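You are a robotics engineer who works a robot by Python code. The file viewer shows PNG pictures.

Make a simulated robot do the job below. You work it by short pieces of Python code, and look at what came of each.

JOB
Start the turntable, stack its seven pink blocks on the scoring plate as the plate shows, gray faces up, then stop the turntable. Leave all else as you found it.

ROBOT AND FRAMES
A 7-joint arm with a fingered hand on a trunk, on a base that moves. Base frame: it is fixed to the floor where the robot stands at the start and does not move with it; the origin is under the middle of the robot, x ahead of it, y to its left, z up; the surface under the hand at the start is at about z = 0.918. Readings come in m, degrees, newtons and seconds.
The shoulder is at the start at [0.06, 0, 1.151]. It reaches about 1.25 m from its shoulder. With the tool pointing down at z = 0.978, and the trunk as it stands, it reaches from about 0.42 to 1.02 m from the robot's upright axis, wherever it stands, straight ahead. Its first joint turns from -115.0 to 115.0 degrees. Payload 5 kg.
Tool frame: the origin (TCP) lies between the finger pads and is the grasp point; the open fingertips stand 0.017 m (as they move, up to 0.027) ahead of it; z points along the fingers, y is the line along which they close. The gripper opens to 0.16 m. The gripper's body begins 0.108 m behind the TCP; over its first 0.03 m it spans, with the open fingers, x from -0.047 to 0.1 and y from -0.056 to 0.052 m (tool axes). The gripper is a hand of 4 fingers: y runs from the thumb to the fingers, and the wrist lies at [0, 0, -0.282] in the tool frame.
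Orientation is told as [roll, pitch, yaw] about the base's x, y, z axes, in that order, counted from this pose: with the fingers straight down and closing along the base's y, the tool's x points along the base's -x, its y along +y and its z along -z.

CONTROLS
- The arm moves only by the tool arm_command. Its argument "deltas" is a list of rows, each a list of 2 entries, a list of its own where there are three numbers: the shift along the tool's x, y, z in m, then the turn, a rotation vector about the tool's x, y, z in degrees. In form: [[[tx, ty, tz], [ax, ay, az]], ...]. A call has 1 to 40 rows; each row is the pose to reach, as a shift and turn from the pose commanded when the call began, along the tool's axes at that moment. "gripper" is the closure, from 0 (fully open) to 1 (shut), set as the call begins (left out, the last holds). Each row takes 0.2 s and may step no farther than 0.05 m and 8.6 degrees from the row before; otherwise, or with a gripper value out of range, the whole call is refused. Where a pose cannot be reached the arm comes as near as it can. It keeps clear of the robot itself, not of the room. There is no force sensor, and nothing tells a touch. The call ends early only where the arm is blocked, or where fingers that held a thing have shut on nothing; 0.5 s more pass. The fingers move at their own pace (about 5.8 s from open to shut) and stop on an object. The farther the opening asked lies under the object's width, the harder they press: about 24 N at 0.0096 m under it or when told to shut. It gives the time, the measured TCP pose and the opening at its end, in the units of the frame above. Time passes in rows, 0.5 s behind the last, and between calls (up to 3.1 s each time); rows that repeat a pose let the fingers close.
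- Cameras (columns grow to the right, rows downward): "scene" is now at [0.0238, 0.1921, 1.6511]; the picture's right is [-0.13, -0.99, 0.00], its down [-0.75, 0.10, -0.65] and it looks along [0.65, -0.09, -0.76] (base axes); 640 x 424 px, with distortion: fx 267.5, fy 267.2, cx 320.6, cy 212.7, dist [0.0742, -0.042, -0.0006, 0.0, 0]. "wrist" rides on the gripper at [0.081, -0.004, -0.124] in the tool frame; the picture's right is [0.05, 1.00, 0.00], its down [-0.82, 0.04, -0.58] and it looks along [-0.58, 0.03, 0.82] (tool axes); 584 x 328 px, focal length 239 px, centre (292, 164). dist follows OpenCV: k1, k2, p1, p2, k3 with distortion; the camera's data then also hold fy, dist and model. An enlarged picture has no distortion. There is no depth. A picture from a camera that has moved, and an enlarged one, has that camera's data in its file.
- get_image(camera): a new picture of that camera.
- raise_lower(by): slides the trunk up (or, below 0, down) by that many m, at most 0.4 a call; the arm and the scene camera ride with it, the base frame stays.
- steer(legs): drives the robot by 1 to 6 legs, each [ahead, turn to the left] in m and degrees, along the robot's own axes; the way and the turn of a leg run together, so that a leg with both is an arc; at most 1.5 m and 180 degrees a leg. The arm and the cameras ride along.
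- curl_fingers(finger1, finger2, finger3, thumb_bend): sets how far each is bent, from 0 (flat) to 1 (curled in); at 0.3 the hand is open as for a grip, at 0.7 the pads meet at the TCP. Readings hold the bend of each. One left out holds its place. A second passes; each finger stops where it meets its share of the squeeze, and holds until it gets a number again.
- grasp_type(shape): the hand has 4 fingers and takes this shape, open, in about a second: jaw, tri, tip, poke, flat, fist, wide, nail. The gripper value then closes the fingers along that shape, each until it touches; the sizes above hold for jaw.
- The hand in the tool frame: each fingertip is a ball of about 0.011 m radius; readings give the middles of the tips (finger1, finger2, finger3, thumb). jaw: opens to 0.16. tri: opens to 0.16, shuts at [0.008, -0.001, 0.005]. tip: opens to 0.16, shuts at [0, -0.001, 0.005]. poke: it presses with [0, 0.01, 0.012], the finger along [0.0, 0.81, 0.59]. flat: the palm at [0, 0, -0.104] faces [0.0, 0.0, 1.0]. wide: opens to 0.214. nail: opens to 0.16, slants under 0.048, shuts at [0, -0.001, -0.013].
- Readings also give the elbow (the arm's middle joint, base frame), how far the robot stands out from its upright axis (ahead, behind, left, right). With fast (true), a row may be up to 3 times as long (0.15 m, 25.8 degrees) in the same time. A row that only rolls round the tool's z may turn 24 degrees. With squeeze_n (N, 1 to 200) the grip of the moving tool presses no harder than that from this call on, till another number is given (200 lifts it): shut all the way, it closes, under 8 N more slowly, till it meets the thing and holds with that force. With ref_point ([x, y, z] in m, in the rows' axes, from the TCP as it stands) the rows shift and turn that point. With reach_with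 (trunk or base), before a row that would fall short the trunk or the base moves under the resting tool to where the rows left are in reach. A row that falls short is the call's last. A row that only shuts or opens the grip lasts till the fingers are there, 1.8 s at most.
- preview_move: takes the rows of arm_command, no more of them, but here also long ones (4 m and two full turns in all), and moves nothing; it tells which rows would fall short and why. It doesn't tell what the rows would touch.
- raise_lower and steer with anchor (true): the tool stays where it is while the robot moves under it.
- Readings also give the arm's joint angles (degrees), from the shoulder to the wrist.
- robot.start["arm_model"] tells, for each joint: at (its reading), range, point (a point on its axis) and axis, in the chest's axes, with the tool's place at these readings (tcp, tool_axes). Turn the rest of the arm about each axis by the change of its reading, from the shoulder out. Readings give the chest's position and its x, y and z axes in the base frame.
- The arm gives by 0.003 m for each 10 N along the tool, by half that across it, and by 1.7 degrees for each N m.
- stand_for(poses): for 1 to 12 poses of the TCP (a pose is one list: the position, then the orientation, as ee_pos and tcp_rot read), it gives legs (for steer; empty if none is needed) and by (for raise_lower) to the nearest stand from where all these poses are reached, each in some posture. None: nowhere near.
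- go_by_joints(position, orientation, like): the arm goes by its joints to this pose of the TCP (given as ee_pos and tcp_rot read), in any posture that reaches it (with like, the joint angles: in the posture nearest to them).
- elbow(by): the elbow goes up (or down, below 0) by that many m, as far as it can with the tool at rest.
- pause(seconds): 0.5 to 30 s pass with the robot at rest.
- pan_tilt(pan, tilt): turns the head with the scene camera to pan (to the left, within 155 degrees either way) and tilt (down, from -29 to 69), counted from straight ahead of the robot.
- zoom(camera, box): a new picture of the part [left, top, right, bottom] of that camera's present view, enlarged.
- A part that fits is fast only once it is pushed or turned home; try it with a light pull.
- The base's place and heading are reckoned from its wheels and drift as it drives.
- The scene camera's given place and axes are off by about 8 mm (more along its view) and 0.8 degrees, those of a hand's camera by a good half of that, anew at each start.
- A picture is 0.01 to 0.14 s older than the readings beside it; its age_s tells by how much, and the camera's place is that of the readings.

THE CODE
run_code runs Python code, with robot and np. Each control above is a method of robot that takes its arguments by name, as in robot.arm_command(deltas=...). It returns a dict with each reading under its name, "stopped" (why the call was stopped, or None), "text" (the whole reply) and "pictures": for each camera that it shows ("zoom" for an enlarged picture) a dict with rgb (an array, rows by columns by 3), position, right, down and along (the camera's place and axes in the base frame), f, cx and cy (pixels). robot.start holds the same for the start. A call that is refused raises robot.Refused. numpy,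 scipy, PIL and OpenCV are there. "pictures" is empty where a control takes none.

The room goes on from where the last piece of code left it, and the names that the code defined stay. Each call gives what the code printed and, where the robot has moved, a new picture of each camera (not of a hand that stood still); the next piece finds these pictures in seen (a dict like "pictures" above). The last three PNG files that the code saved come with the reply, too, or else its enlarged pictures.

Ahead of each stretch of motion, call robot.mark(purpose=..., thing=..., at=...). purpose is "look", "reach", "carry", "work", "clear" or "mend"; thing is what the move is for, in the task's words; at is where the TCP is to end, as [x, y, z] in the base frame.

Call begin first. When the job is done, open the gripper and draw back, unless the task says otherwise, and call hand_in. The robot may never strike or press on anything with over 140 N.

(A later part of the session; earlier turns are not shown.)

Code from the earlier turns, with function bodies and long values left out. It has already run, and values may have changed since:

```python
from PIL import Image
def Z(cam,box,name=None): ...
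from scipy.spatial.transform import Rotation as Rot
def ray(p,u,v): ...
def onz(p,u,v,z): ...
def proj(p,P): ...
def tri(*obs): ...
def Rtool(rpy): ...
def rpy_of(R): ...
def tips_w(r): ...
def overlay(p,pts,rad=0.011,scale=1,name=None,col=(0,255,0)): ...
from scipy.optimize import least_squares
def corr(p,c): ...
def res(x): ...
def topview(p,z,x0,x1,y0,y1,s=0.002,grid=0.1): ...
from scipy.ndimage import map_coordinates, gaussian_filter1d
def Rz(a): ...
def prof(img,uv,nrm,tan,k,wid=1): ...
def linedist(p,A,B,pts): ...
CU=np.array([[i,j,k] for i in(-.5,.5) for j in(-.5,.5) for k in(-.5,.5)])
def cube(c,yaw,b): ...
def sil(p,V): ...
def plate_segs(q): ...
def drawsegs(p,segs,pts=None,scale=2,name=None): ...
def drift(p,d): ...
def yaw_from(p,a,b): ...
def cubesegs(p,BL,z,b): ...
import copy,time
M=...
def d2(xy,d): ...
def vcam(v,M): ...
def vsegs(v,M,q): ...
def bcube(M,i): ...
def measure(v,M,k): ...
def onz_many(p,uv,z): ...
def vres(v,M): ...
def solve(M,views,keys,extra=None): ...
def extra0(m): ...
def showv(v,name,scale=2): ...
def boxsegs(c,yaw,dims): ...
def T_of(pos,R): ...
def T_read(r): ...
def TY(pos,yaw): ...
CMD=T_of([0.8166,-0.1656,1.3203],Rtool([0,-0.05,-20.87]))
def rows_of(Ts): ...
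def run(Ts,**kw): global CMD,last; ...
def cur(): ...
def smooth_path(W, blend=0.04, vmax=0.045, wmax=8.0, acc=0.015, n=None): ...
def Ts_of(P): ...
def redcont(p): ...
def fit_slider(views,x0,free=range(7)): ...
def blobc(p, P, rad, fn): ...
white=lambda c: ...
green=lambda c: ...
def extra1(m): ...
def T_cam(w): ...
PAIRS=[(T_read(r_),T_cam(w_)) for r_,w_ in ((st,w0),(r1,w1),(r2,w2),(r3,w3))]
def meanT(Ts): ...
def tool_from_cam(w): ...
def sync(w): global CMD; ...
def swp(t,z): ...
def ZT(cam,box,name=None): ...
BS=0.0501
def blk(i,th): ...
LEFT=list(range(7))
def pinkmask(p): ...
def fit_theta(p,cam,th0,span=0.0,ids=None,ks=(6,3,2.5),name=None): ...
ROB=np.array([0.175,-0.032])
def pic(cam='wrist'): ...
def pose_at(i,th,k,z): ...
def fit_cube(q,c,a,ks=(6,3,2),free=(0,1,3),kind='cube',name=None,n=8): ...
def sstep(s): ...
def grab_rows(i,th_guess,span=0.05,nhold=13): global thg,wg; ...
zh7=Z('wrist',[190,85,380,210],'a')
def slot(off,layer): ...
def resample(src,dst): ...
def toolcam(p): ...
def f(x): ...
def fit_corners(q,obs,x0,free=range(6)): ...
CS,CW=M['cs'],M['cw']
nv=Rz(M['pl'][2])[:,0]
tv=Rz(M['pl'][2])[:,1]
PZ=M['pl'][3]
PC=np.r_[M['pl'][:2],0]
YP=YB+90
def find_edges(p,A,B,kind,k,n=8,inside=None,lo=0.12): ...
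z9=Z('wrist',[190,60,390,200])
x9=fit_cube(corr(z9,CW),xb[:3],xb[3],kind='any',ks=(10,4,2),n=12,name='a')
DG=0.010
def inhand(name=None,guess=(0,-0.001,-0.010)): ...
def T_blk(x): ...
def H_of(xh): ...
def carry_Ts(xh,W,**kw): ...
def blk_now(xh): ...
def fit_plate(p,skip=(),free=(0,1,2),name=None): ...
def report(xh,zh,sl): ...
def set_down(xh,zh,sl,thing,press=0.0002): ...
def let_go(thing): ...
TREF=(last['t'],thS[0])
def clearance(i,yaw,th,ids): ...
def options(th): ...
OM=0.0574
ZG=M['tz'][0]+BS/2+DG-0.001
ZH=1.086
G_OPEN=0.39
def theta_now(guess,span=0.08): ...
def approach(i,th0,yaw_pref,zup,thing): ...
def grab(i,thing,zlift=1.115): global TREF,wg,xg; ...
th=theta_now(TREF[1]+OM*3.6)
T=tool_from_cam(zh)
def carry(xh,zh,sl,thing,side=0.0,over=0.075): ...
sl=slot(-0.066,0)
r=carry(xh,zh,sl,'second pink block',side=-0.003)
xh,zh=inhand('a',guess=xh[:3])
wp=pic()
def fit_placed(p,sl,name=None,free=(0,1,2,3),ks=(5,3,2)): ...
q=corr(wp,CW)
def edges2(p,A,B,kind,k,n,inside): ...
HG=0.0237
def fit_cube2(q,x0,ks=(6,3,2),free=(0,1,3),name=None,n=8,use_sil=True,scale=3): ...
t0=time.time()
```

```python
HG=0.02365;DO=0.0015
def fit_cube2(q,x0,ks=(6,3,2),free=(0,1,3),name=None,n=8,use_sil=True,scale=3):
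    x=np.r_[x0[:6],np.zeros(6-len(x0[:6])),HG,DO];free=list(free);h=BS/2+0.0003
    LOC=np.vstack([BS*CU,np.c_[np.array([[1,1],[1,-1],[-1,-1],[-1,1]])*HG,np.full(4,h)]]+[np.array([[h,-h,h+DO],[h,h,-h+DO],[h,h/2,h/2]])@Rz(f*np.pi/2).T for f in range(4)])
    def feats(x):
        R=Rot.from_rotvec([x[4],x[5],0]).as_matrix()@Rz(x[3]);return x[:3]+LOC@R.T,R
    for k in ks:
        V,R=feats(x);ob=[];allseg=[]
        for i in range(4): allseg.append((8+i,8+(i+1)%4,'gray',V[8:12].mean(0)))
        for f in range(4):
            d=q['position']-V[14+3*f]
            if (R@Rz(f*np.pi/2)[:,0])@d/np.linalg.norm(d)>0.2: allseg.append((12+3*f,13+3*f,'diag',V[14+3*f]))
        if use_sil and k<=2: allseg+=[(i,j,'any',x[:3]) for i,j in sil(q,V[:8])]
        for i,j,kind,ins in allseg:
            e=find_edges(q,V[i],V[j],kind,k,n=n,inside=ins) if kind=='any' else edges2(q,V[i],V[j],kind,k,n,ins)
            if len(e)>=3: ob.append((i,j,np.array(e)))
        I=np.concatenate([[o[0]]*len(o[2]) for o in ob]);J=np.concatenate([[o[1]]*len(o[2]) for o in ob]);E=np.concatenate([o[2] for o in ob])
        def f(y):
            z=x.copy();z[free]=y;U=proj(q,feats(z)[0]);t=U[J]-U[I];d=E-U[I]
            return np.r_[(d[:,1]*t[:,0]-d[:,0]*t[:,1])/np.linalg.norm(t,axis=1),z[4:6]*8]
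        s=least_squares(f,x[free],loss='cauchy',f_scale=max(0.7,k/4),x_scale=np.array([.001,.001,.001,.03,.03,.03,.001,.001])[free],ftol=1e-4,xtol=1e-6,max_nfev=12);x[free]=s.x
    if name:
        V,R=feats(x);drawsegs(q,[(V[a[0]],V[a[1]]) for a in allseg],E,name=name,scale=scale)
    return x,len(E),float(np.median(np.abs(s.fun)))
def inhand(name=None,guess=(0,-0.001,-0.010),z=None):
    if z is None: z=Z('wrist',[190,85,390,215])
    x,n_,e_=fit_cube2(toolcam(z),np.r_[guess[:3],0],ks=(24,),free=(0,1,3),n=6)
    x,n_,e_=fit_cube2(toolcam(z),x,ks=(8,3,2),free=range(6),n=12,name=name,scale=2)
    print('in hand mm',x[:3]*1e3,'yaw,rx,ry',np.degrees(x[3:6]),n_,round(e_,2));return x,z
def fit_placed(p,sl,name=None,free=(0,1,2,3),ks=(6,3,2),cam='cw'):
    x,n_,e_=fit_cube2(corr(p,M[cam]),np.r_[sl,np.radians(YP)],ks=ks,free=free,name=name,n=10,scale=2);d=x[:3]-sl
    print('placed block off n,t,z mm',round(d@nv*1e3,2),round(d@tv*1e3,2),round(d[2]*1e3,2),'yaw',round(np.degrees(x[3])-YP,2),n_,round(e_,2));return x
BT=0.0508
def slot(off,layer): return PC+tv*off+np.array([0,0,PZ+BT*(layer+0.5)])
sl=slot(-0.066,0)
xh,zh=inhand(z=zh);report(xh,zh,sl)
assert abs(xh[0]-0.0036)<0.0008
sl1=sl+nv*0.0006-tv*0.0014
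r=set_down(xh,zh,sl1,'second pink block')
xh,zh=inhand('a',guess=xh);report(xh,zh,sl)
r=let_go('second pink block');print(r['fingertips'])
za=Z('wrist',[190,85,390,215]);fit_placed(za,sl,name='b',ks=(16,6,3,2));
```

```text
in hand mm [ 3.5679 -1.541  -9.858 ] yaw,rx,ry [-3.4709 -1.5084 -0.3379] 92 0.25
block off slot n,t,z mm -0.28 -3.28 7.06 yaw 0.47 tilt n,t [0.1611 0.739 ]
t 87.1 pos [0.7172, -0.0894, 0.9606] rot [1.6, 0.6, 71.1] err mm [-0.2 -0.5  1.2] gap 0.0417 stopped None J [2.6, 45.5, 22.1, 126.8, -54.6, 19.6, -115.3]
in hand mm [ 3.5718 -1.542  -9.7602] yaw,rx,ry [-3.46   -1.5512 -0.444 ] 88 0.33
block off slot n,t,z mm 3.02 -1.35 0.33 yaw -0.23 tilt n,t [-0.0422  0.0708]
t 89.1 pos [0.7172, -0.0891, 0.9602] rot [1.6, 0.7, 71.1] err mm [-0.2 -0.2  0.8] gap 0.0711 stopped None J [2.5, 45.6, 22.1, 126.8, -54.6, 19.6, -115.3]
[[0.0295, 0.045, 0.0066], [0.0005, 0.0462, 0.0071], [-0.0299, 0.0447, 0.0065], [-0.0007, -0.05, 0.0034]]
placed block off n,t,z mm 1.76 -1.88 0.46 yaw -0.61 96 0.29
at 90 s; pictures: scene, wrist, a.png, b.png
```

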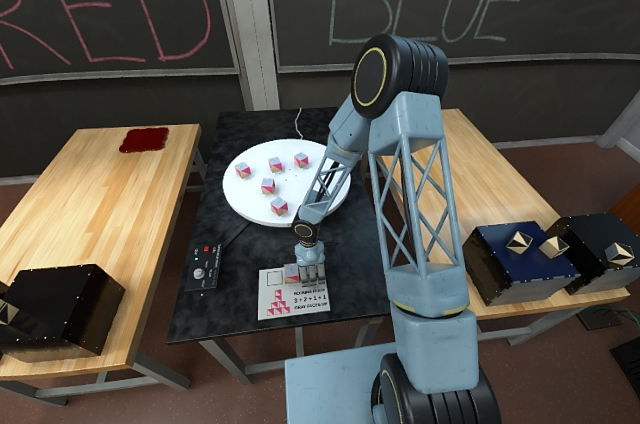

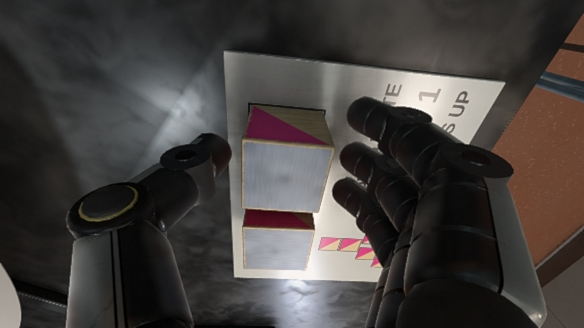

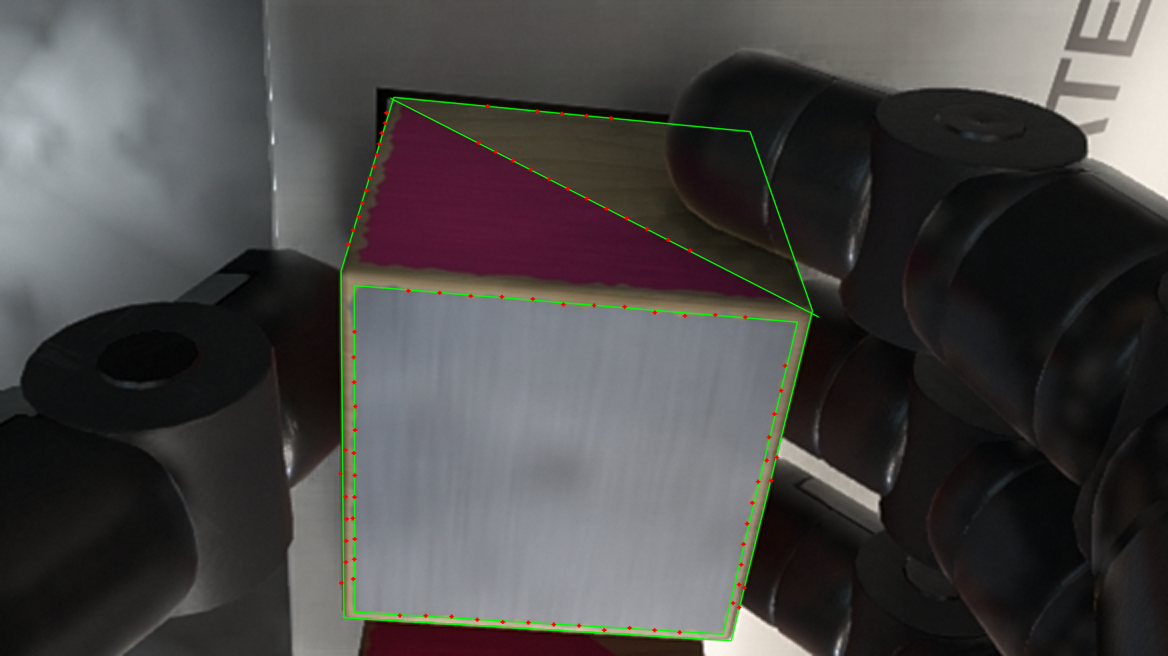

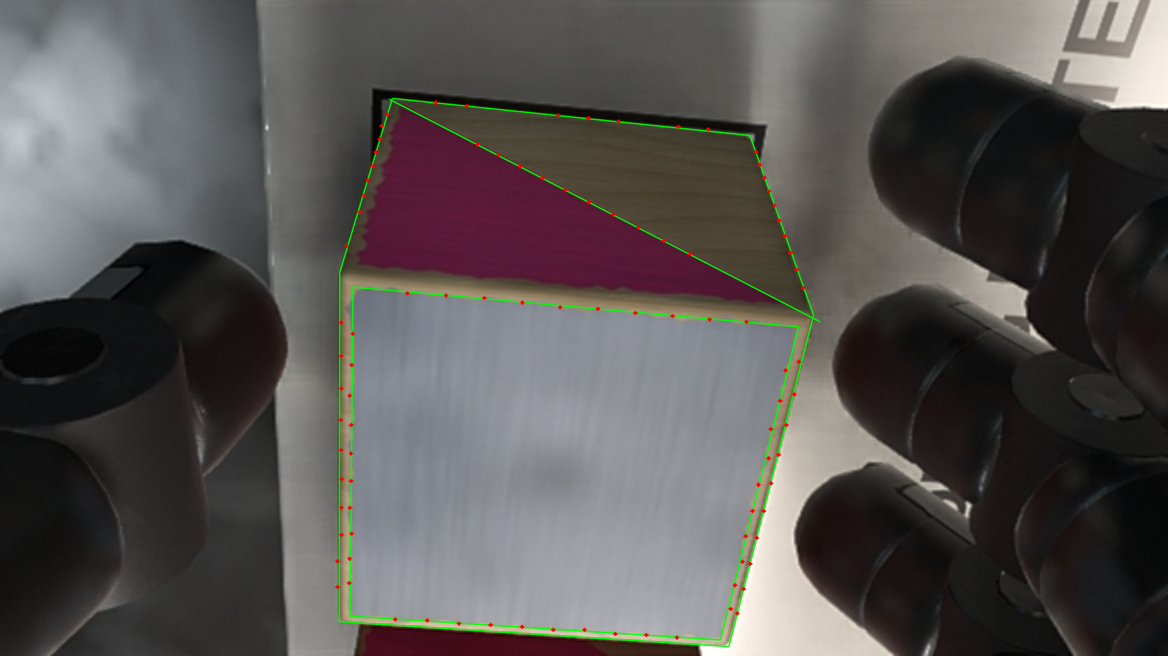

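```python
PAIRS.append((T_read(last),T_cam(seen['wrist'])))
def retime():
    global TREF
    g=TREF[1]+OM*(last['t']-TREF[0]);return g
def grab(i,thing,zlift=1.115,xbias=0.001):
    global wg,xg
    t_read=last['t'];guess=THP+OM*(t_read-TP+0.2)
    p=Z('wrist',[180,100,430,240]);p['wall']=time.time();wg=p
    q=corr(p,CW);c,a=blk(i,guess)
    x,n2,e2=fit_cube2(q,np.r_[c,a],ks=(24,8),n=5)
    x,n2,e2=fit_cube2(q,x,ks=(3,2),n=7,free=(0,1,2,3));xg=x
    print('off mm',(x[:3]-c)*1e3,'yaw',round(np.degrees(x[3]-a),2),n2,round(e2,2))
    assert n2>=35 and e2<0.5 and np.linalg.norm(x[:2]-c[:2])<0.012 and abs(x[2]-c[2])<0.005 and abs(x[3]-a)<0.08
    sync(p);c0=cur();C=M['rim'][:2];ya=np.degrees(x[3]);ya+=90*np.round((c0[3]-ya)/90);zg=ZG+0.7*(x[2]-c[2])
    Rt=Rtool([0,0,ya]);g0=x[:2]+Rt[:2,1]*0.001-Rt[:2,0]*xbias
    tau0=p['age_s']+0.30+(time.time()-p['wall'])+0.27
    def tr(tau):
        d=OM*tau;return np.r_[C+Rz(d)[:2,:2]@(g0-C),zg,ya+np.degrees(d)]
    lead=tr(tau0+0.3)-c0;print('tau0',round(tau0,2),'lead mm',lead*[1e3,1e3,1e3,1])
    assert np.linalg.norm(lead[:2])<0.04 and abs(lead[3])<14
    P=[];nh=13
    for j in range(nh):
        t=tr(tau0+0.2*(j+1));row=c0+(t-c0)*sstep((j+1)/3);row[2]=c0[2]+(zg-c0[2])*sstep((j+1)/5.5);P.append(row)
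    t=tr(tau0+0.2*(nh+1));t[2]+=0.004;P.append(t);up=t.copy();up[2]=zlift
    P=np.vstack([P,smooth_path([t,up],acc=0.014,vmax=0.03)])
    robot.mark(purpose='reach',thing=thing,at=[float(a) for a in P[nh-1,:3]])
    r=run(Ts_of(P),gripper=1.0);print(r['fingertips'],'gap between calls',round(r['t']-t_read-0.2*len(P)-0.5,2))
    return r
def approach(i,th0,yaw_pref,zup,thing):
    global THP,TP
    c0=cur();n=13
    for it in range(3):
        th_h=th0+OM*(0.2*n+0.5+0.7+0.27+0.2);c,a=blk(i,th_h);ya=np.degrees(a);ya+=90*np.round((yaw_pref-ya)/90)
        up=c0.copy();up[2]=zup
        P=smooth_path([c0,up,np.r_[c[:2],ZH+0.025,ya],np.r_[c[:2],ZH,ya]],blend=[min(0.08,zup-c0[2]-0.045),0.04]);n=len(P)
    print('hover',P[-1],'reach',np.linalg.norm(P[-1,:2]-ROB),'clear',clearance(i,ya,th_h,LEFT),n)
    assert np.linalg.norm(P[-1,:2]-ROB)<1.0 and clearance(i,ya,th_h,LEFT)>0.012 and -40<ya<72
    tilt=Rot.from_matrix(CMD[:3,:3]@Rtool([0,0,c0[3]]).T).as_rotvec()
    Ts=[T_of(p[:3],Rot.from_rotvec(tilt*(1-sstep((j-1)/5))).as_matrix()@Rtool([0,0,p[3]])) for j,p in enumerate(P)]
    robot.mark(purpose='reach',thing=thing,at=[float(c[0]),float(c[1]),float(ZG)])
    r=run(Ts,gripper=G_OPEN);THP=th0;TP=r['t']-0.2*n-0.5
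    assert not r['stopped']
    return r
sync(seen['wrist'])
th=theta_now(retime()+OM*4.2)
r=approach(5,th,50,1.11,'third pink block')
LEFT.remove(4)
r=grab(5,'third pink block',xbias=0.0015)
xh,zh=inhand('a')
```

```text
theta scene 4.6321 guess 4.6418 85 0.46
hover [ 0.9743 -0.2116  1.086  47.9716] reach 0.819241943239133 clear 0.04896978687340833 13
t 96.6 pos [0.975, -0.2111, 1.0872] rot [0.1, -0.3, 47.9] err mm [0.7 0.5 1.2] gap 0.0974 stopped None J [12.6, 52.5, 33.7, 86.3, -33.8, 51.6, -126.9]
off mm [ 4.4983 10.6501 -0.0858] yaw -2.38 77 0.22
tau0 0.67 lead mm [  3.5017  13.4423 -53.253   -2.306 ]
t 101.4 pos [0.9752, -0.232, 1.1159] rot [-0.1, 0.2, 53.7] err mm [-1.5  0.2  0.9] gap 0.0432 stopped None J [14.7, 51.4, 35.5, 85.0, -34.1, 54.7, -134.0]
[[0.0306, 0.0288, 0.0068], [0.0, 0.0301, 0.0062], [-0.03, 0.027, 0.0061], [0.0001, -0.0389, 0.0037]] gap between calls 0.5
in hand mm [-1.4009 -3.2034 -9.0068] yaw,rx,ry [ 1.034  -0.4299 -0.5309] 107 0.23
at 102 s; pictures: scene, wrist, a.png
```

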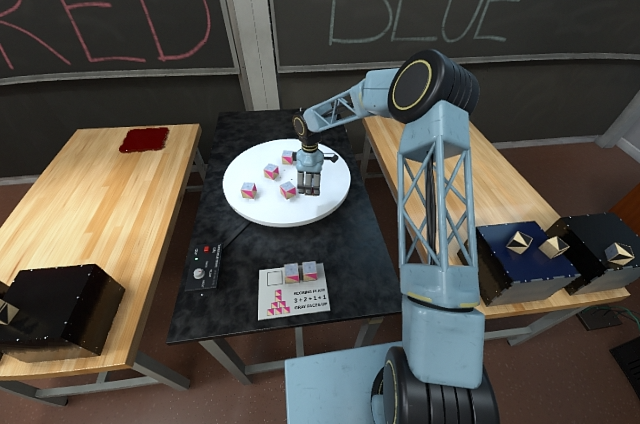

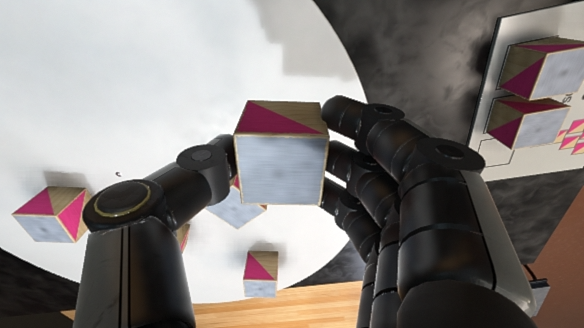

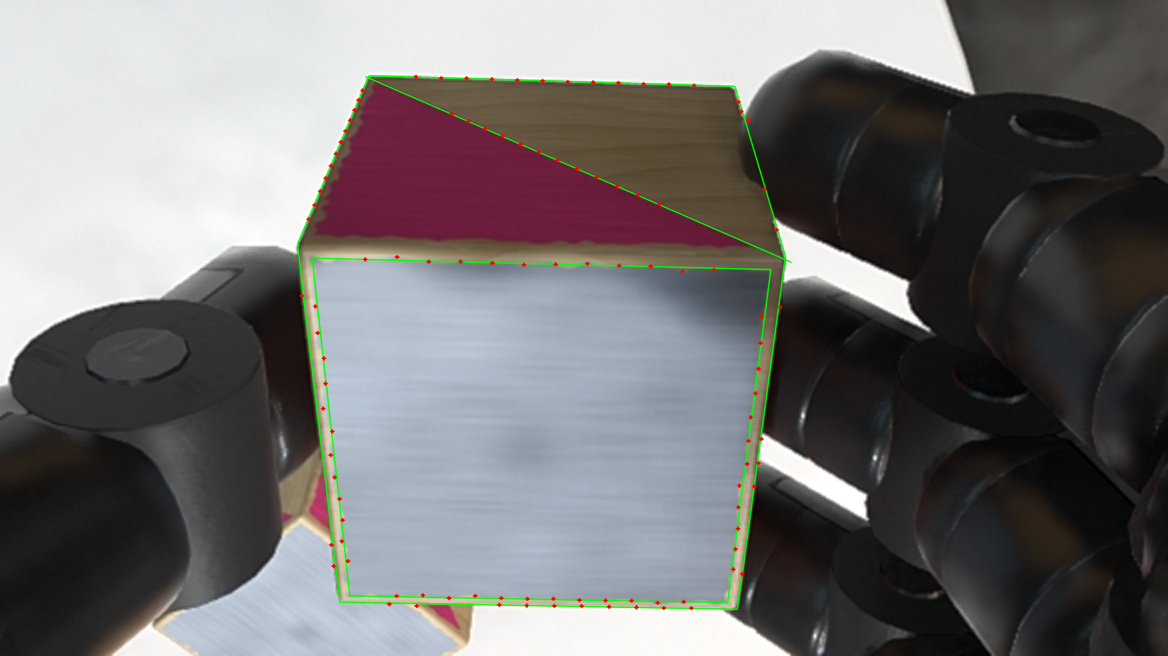

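```python
LEFT.remove(5);PAIRS.append((T_read(last),T_cam(zh)))
def sync(w,r=None):
    # average of the two pose readings
    global CMD
    CMD=meanT([tool_from_cam(w)]*2+([T_read(r)]*2+[CMD]*1 if r is not None else []))
sl=slot(0.066,0)
r=carry(xh,zh,sl,'third pink block',side=0.003)
assert not r['stopped']
xh,zh=inhand('a',guess=xh[:3]);report(xh,zh,sl)
wp=Z('wrist',[170,0,410,220])
q=corr(wp,CW);drawsegs(q,plate_segs(np.r_[M['pl'],0,0,0,0])[8:]+boxsegs(slot(0,0),M['pl'][2],[BS]*3),name='b',scale=3);
```

```text
t 106.5 pos [0.7697, 0.0446, 0.9688] rot [0.4, 0.5, 66.7] err mm [1.3 1.5 2.1] gap 0.0432 stopped None J [-9.9, 47.5, 25.5, 119.5, -49.9, 24.8, -102.6]
18 [[0.0306, 0.0288, 0.0068], [0.0, 0.0301, 0.0062], [-0.03, 0.027, 0.0061], [0.0001, -0.0389, 0.0037]]
in hand mm [-1.6012 -3.2005 -8.7138] yaw,rx,ry [ 1.2584 -0.1371 -0.11  ] 102 0.26
block off slot n,t,z mm -0.04 3.86 9.23 yaw 0.26 tilt n,t [0.296  0.4571]
at 108 s; pictures: scene, wrist, a.png, b.png
```

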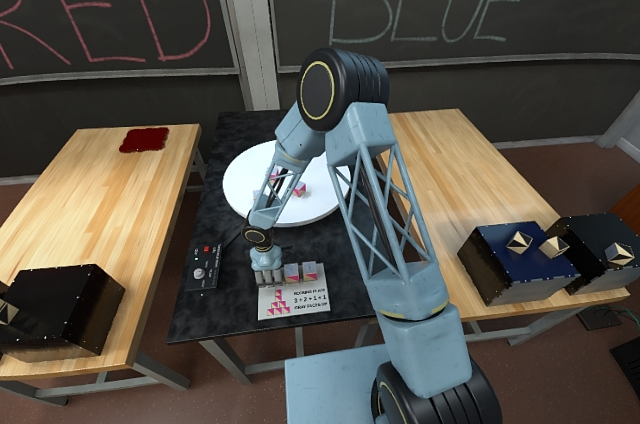

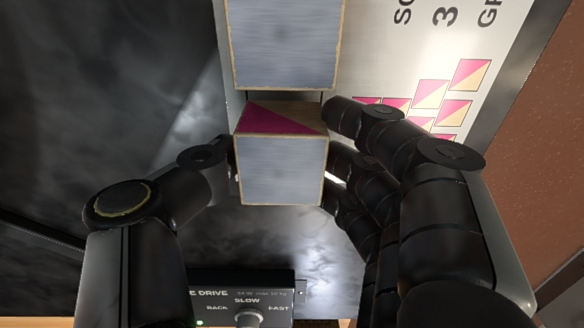

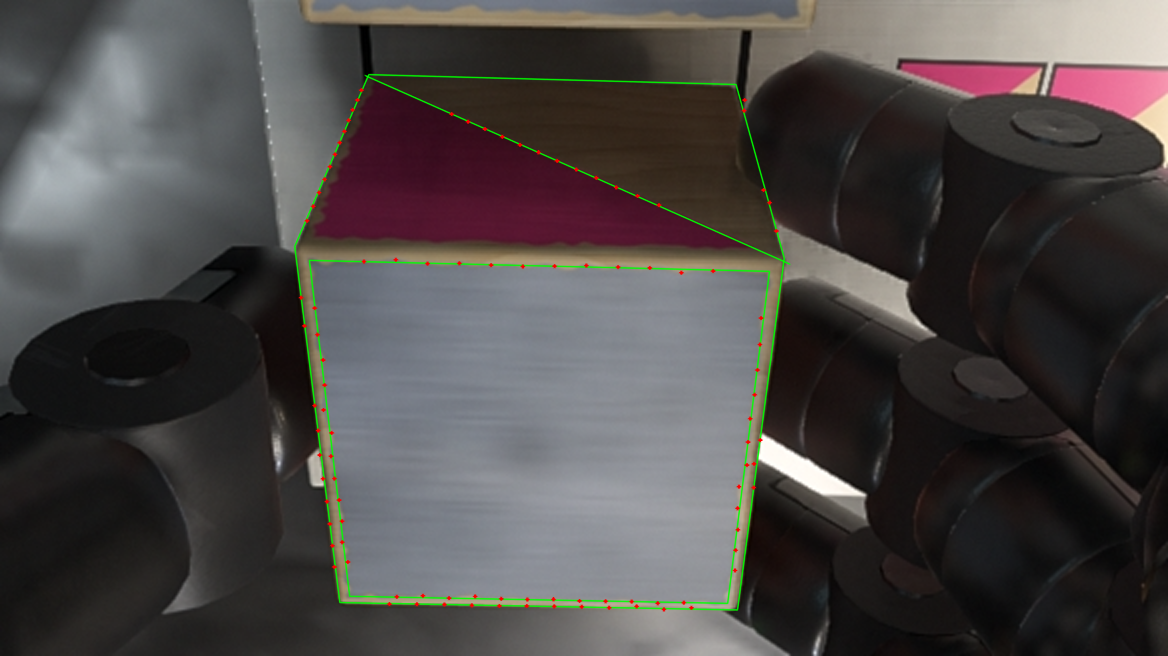

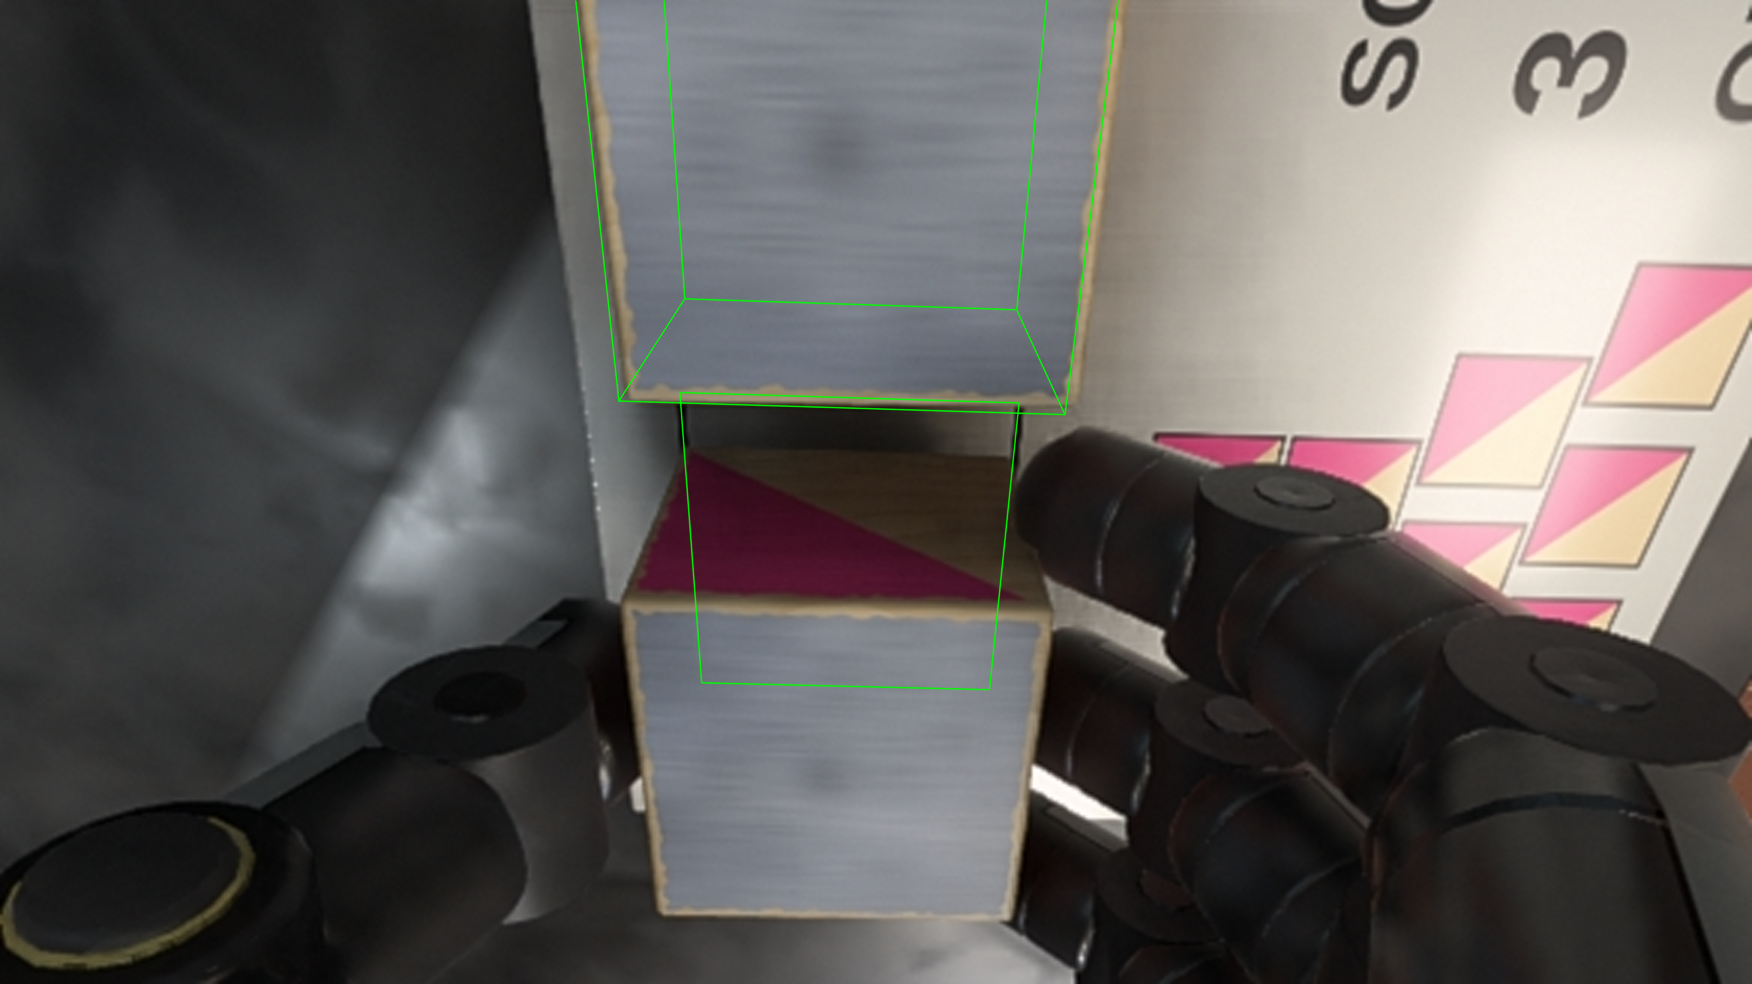

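```python
xm=fit_placed(wp,slot(0,0));dm=xm[:3]-slot(0,0)
assert np.abs(dm).max()<0.0025
sl1=sl+tv*(dm@tv+0.0003)+[0,0,dm[2]]
r=set_down(xh,zh,sl1,'third pink block')
xh,zh=inhand(guess=xh);report(xh,zh,sl)
r=let_go('third pink block');print(r['fingertips'])
za=Z('wrist',[170,0,410,220]);fit_placed(za,sl,name='b',ks=(12,6,3,2));fit_placed(za,slot(0,0));
```

```text
placed block off n,t,z mm -0.78 -0.65 0.29 yaw 1.06 50 0.3
t 109.8 pos [0.7668, 0.0408, 0.9599] rot [0.0, 0.1, 66.8] err mm [-0.4  0.6  1.4] gap 0.0436 stopped None J [-10.7, 47.9, 23.8, 120.0, -51.3, 22.7, -101.5]
in hand mm [-1.6009 -3.2273 -8.6255] yaw,rx,ry [ 1.1131 -0.025   0.0375] 91 0.32
block off slot n,t,z mm 0.03 -0.28 2.0 yaw 0.11 tilt n,t [0.0355 0.1073]
t 111.9 pos [0.767, 0.0407, 0.9597] rot [-0.1, 0.1, 66.8] err mm [-0.2  0.5  1.2] gap 0.0714 stopped None J [-10.8, 47.9, 23.8, 120.1, -51.4, 22.6, -101.4]
[[0.0296, 0.0454, 0.0074], [-0.0002, 0.0449, 0.0069], [-0.0303, 0.0448, 0.006], [-0.0004, -0.0504, 0.0033]]
placed block off n,t,z mm 0.6 -0.3 1.62 yaw 0.49 96 0.23
placed block off n,t,z mm -0.2 0.11 1.24 yaw 0.92 45 0.37
at 113 s; pictures: scene, wrist, b.png
```

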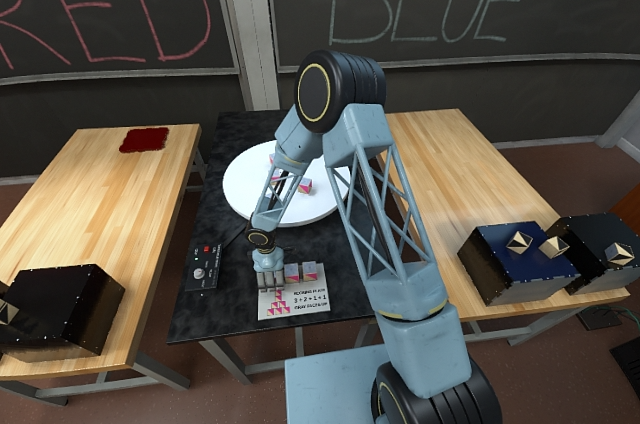

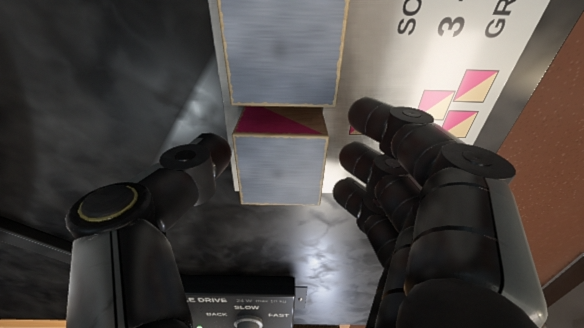

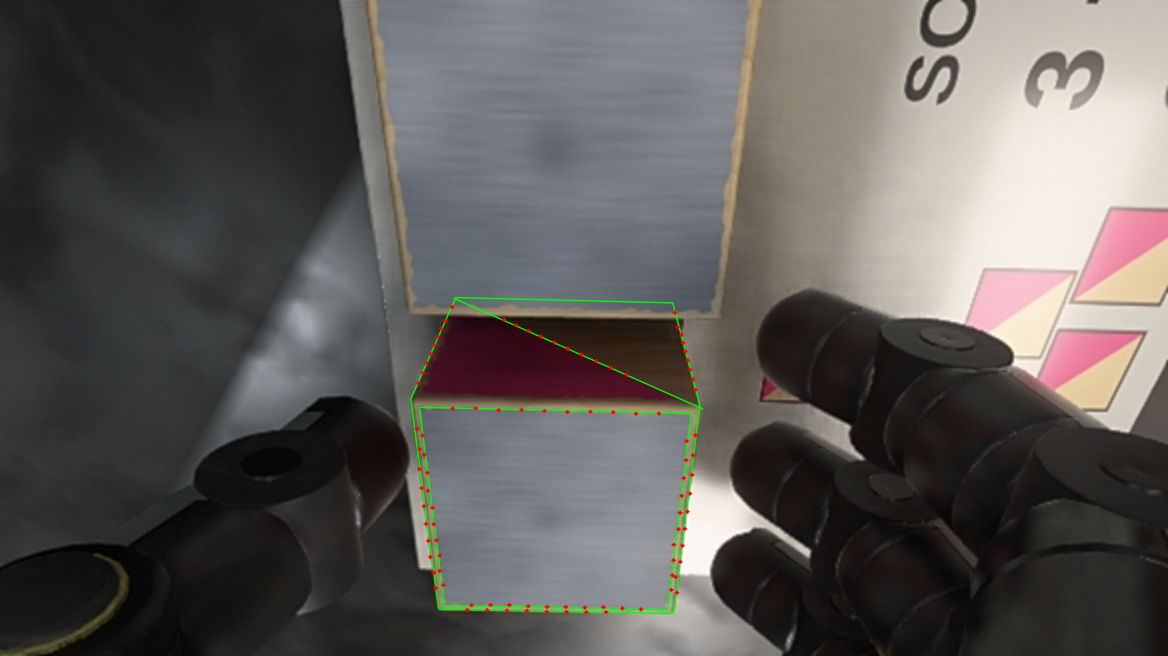

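```python
PAIRS.append((T_read(last),T_cam(seen['wrist'])))
def gray_theta(q,i,guess,span=0.15):
    # quick search along the block's circle: gray top face and pink triangles
    im=q['rgb'].astype(np.int16);gm=((im[...,2]-im[...,0])>0.07*im[...,1])&(im[...,1]>70);pm=(im[...,0]>1.7*im[...,1])&(im[...,2]>1.15*im[...,1])&(im[...,0]>50)
    u=np.linspace(-.022,.022,9);top=np.array([[a,b,0.0254] for a in u for b in u]);best=[]
    tri_=np.array([[0.0254,a,b] for a in u for b in u if a+b>0.003]);ths=np.arange(guess-span,guess+span,0.005)
    for th in ths:
        c,a=blk(i,th);sets=[(c+top@Rz(a).T,gm)] if q.get('cam')!='scene' else []
        for f in range(4):
            R=Rz(a+f*np.pi/2)
            if R[:,0]@(q['position']-c)>0.06: sets.append((c+tri_@R.T,pm))
        s=0
        for X,m in sets:
            uv=proj(q,X).round().astype(int);ok=(uv[:,0]>=0)&(uv[:,1]>=0)&(uv[:,0]<m.shape[1])&(uv[:,1]<m.shape[0]);s+=m[uv[ok,1],uv[ok,0]].sum()-0.7*len(X)
        best.append(s)
    best=np.array(best);return float(ths[best>=best.max()-1].mean())
print('check',gray_theta(corr(wg,CW),5,4.88),blk(5,gray_theta(corr(wg,CW),5,4.88))[0],xg[:3])
def grab(i,thing,zlift=1.115,xbias=0.0005):
    global wg,xg,TREF
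    t_read=last['t'];guess=TREF[1]+OM*(t_read-TREF[0])
    p=Z('wrist',[170,100,420,240]);p['wall']=time.time();wg=p
    q=corr(p,CW);th=gray_theta(q,i,guess,0.06);c,a=blk(i,th)
    x,n2,e2=fit_cube2(q,np.r_[c,a],ks=(16,6),n=5)
    x,n2,e2=fit_cube2(q,x,ks=(3,2),n=7,free=(0,1,2,3));xg=x
    print('theta',round(th,3),'guess',round(guess,3),'off mm',(x[:3]-c)*1e3,'yaw',round(np.degrees(x[3]-a),2),n2,round(e2,2))
    assert n2>=35 and e2<0.5 and np.linalg.norm(x[:2]-c[:2])<0.012 and abs(x[2]-c[2])<0.005 and abs(x[3]-a)<0.1
    sync(p);c0=cur();C=M['rim'][:2];ya=np.degrees(x[3]);ya+=90*np.round((c0[3]-ya)/90);zg=ZG+0.7*(x[2]-c[2])
    Rt=Rtool([0,0,ya]);g0=x[:2]+Rt[:2,1]*0.0005-Rt[:2,0]*xbias
    tau0=p['age_s']+0.36+0.27
    def tr(tau):
        d=OM*tau;return np.r_[C+Rz(d)[:2,:2]@(g0-C),zg,ya+np.degrees(d)]
    lead=tr(tau0+0.3)-c0;print('compute',round(time.time()-p['wall'],2),'lead mm',lead*[1e3,1e3,1e3,1])
    assert np.linalg.norm(lead[:2])<0.04 and abs(lead[3])<14
    P=[];nh=13
    for j in range(nh):
        t=tr(tau0+0.2*(j+1));row=c0+(t-c0)*sstep((j+1)/3);row[2]=c0[2]+(zg-c0[2])*sstep((j+1)/5.5);P.append(row)
    t=tr(tau0+0.2*(nh+1));t[2]+=0.004;P.append(t);up=t.copy();up[2]=zlift
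    P=np.vstack([P,smooth_path([t,up],acc=0.014,vmax=0.03)])
    robot.mark(purpose='reach',thing=thing,at=[float(a) for a in P[nh-1,:3]])
    r=run(Ts_of(P),gripper=1.0);print(r['fingertips'],'gap between calls',round(r['t']-t_read-0.2*len(P)-0.5,2))
    return r
def held_ok(r,xh):
    assert not r['stopped'] and 0.039<r['finger_gap']<0.05 and abs(xh[0])<0.006 and abs(xh[2]+0.0095)<0.004 and np.abs(xh[3:6]).max()<0.12
sync(seen['wrist'])
r=approach(2,retime()+OM*4.1,30,1.11,'fourth pink block')
r=grab(2,'fourth pink block')
xh,zh=inhand('a');held_ok(r,xh);LEFT.remove(2)
sl=slot(-0.0335,1)
r=carry(xh,zh,sl,'fourth pink block',over=0.05)
xh,zh=inhand(guess=xh[:3]);report(xh,zh,sl)
wp=Z('wrist',[130,0,450,260])
q=corr(wp,CW);drawsegs(q,sum([boxsegs(slot(o,0),M['pl'][2],[BS]*3) for o in(-.066,0,.066)],[]),name='b',scale=3);
```

```text
check 4.829999999999997 [ 0.9777 -0.1853  1.0239] [ 0.9801 -0.1879  1.0238]
hover [ 1.009  -0.1618  1.086  24.025 ] reach 0.8440805943817752 clear 0.051611283926312826 13
t 116.1 pos [1.0078, -0.1637, 1.0848] rot [0.1, -0.2, 23.8] err mm [-1.2 -1.9 -1.2] gap 0.096 stopped None J [4.5, 53.4, 28.3, 81.4, -28.5, 52.2, -103.2]
theta 5.956 guess 5.951 off mm [-0.2284 -0.3732  1.2341] yaw 0.78 74 0.16
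compute 0.05 lead mm [ 15.8098  35.6203 -51.265   -9.3669]
t 120.9 pos [1.0112, -0.1546, 1.1162] rot [-0.1, 0.5, 22.4] err mm [-0.5 -0.2  1.2] gap 0.0452 stopped None J [3.5, 51.6, 28.4, 80.2, -27.4, 55.4, -101.8]
[[0.03, 0.03, 0.0061], [-0.0001, 0.0306, 0.0057], [-0.0302, 0.0302, 0.0059], [0.0001, -0.0378, 0.0042]] gap between calls 0.5
in hand mm [-0.063  -2.3    -7.5072] yaw,rx,ry [-0.1981 -0.9865 -0.0549] 111 0.26
t 124.9 pos [0.7313, -0.055, 1.0162] rot [1.1, 0.1, 68.5] err mm [ 1.3 -1.5  0.2] gap 0.0452 stopped None J [4.9, 40.7, 29.5, 126.9, -48.2, 25.2, -115.3]
16 [[0.03, 0.03, 0.0061], [-0.0001, 0.0306, 0.0057], [-0.0302, 0.0302, 0.0059], [0.0001, -0.0378, 0.0042]]
in hand mm [-0.098  -2.2589 -7.4785] yaw,rx,ry [-0.1362 -0.9617 -0.0334] 106 0.25
block off slot n,t,z mm 1.78 -0.78 7.43 yaw 0.4 tilt n,t [0.2038 0.0971]
at 126 s; pictures: scene, wrist, a.png, b.png
```

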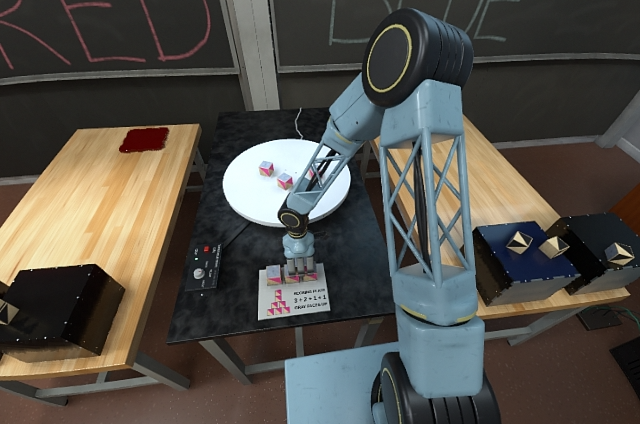

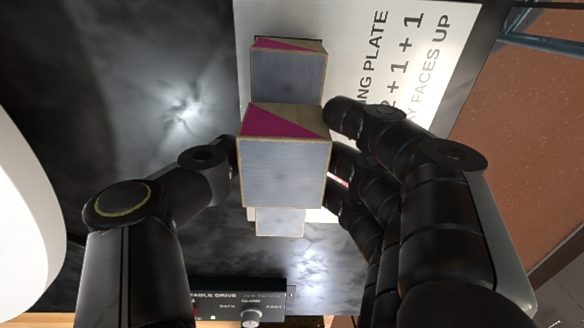

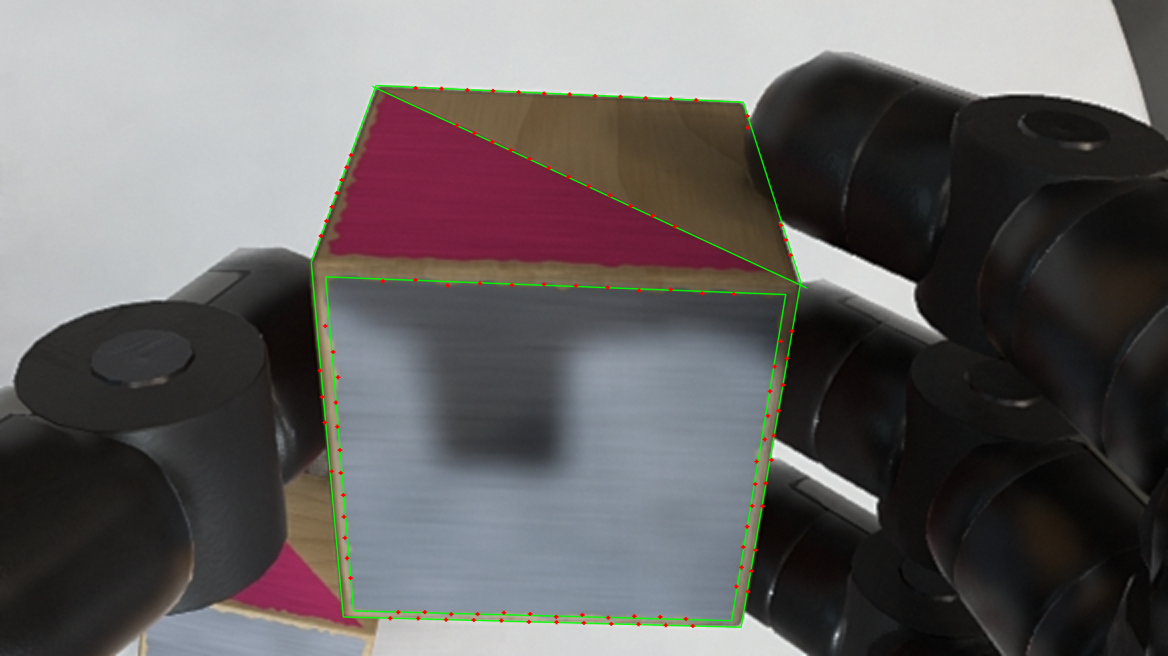

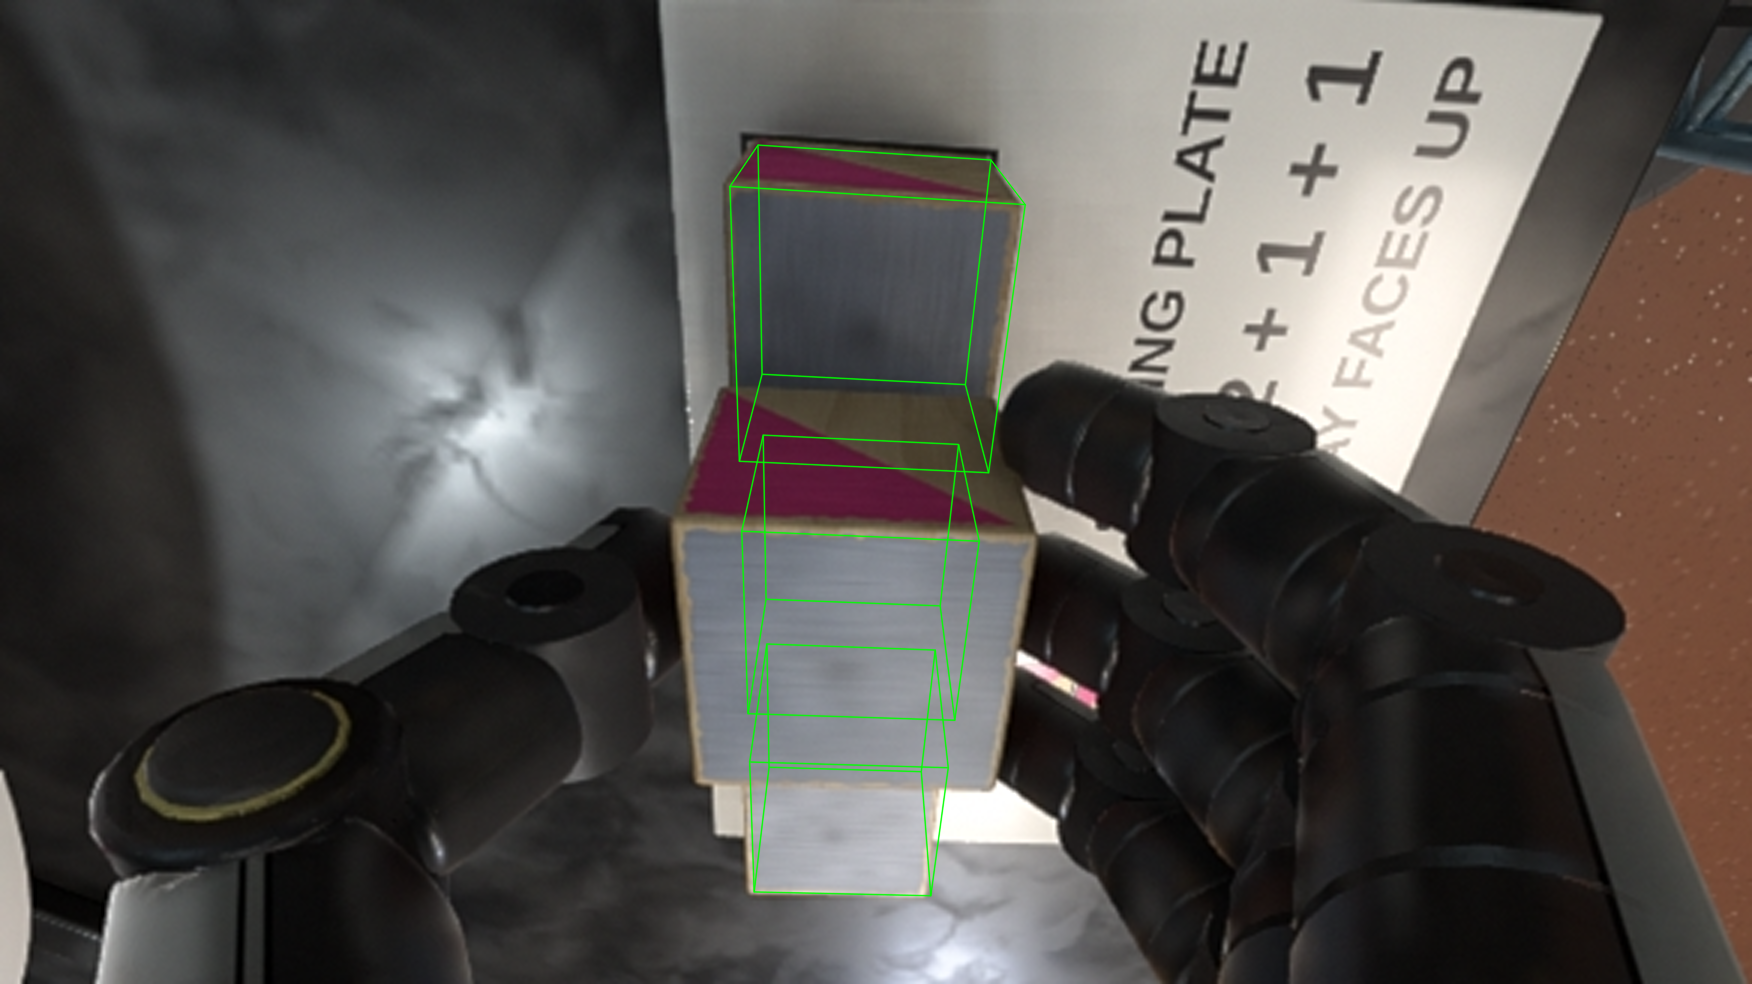

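```python
xr=fit_placed(wp,slot(-0.066,0),ks=(4,3,2));dr_=xr[:3]-slot(-0.066,0)
assert np.abs(dr_).max()<0.003
sl1=sl+nv*(dr_@nv-0.0003)+tv*(0.5*(dr_@tv+0.0008))+[0,0,0.6*dr_[2]+0.0002]
r=set_down(xh,zh,sl1,'fourth pink block');assert not r['stopped']
r=let_go('fourth pink block')
za=Z('wrist',[170,0,410,220]);x4=fit_placed(za,sl,ks=(12,6,3,2));fit_placed(za,slot(-0.066,0),ks=(4,3,2))
assert np.abs(x4[:3]-sl).max()<0.004
sync(za)
r=approach(1,retime()+OM*0.4,55,1.13,'fifth pink block')
r=grab(1,'fifth pink block',xbias=0.0008)
xh,zh=inhand('a');held_ok(r,xh);LEFT.remove(1)
Image.fromarray(za['rgb']).save('b.png')
zs=Z('scene',[250,235,338,300],'c')
```

```text
placed block off n,t,z mm 1.21 -0.73 0.96 yaw -0.71 69 0.35
t 127.7 pos [0.7286, -0.0551, 1.0107] rot [0.5, -0.2, 67.9] err mm [-2.3 -1.3  2.2] gap 0.0452 stopped None J [3.7, 40.8, 28.0, 127.4, -49.4, 23.3, -113.5]
t 129.4 pos [0.7285, -0.0552, 1.0107] rot [0.5, -0.2, 67.9] err mm [-2.4 -1.4  2.2] gap 0.0703 stopped None J [3.7, 40.8, 28.0, 127.4, -49.4, 23.3, -113.5]
placed block off n,t,z mm -1.7 -1.0 0.68 yaw 0.04 104 0.22
placed block off n,t,z mm -0.8 -1.42 1.37 yaw -0.69 68 0.36
hover [ 1.1337 -0.2207  1.086  53.0297] reach 0.9770837883737767 clear 0.05126750057904343 16
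t 133.7 pos [1.1362, -0.2214, 1.085] rot [-0.1, 0.1, 53.0] err mm [ 2.5 -0.7 -1. ] gap 0.0953 stopped None J [1.5, 71.0, 34.4, 44.7, -34.3, 71.5, -140.7]
theta 6.973 guess 6.961 off mm [ 0.541  -0.4487  0.2833] yaw 0.7 49 0.27
compute 0.04 lead mm [ -1.8034  -0.839  -50.0921   1.2897]
t 138.5 pos [1.1348, -0.2323, 1.1177] rot [0.1, 0.2, 62.3] err mm [ 0.9 -0.4  2.7] gap 0.0447 stopped None J [2.3, 69.5, 35.4, 44.0, -34.5, 74.0, -150.8]
[[0.0299, 0.0313, 0.0056], [0.0002, 0.0321, 0.0067], [-0.0303, 0.0304, 0.0057], [-0.0002, -0.0359, 0.0043]] gap between calls 0.5
in hand mm [ 0.0335 -1.4312 -9.0601] yaw,rx,ry [ 0.3301 -0.8318 -0.1826] 108 0.32
at 140 s; pictures: scene, wrist, a.png, b.png, c.png
```

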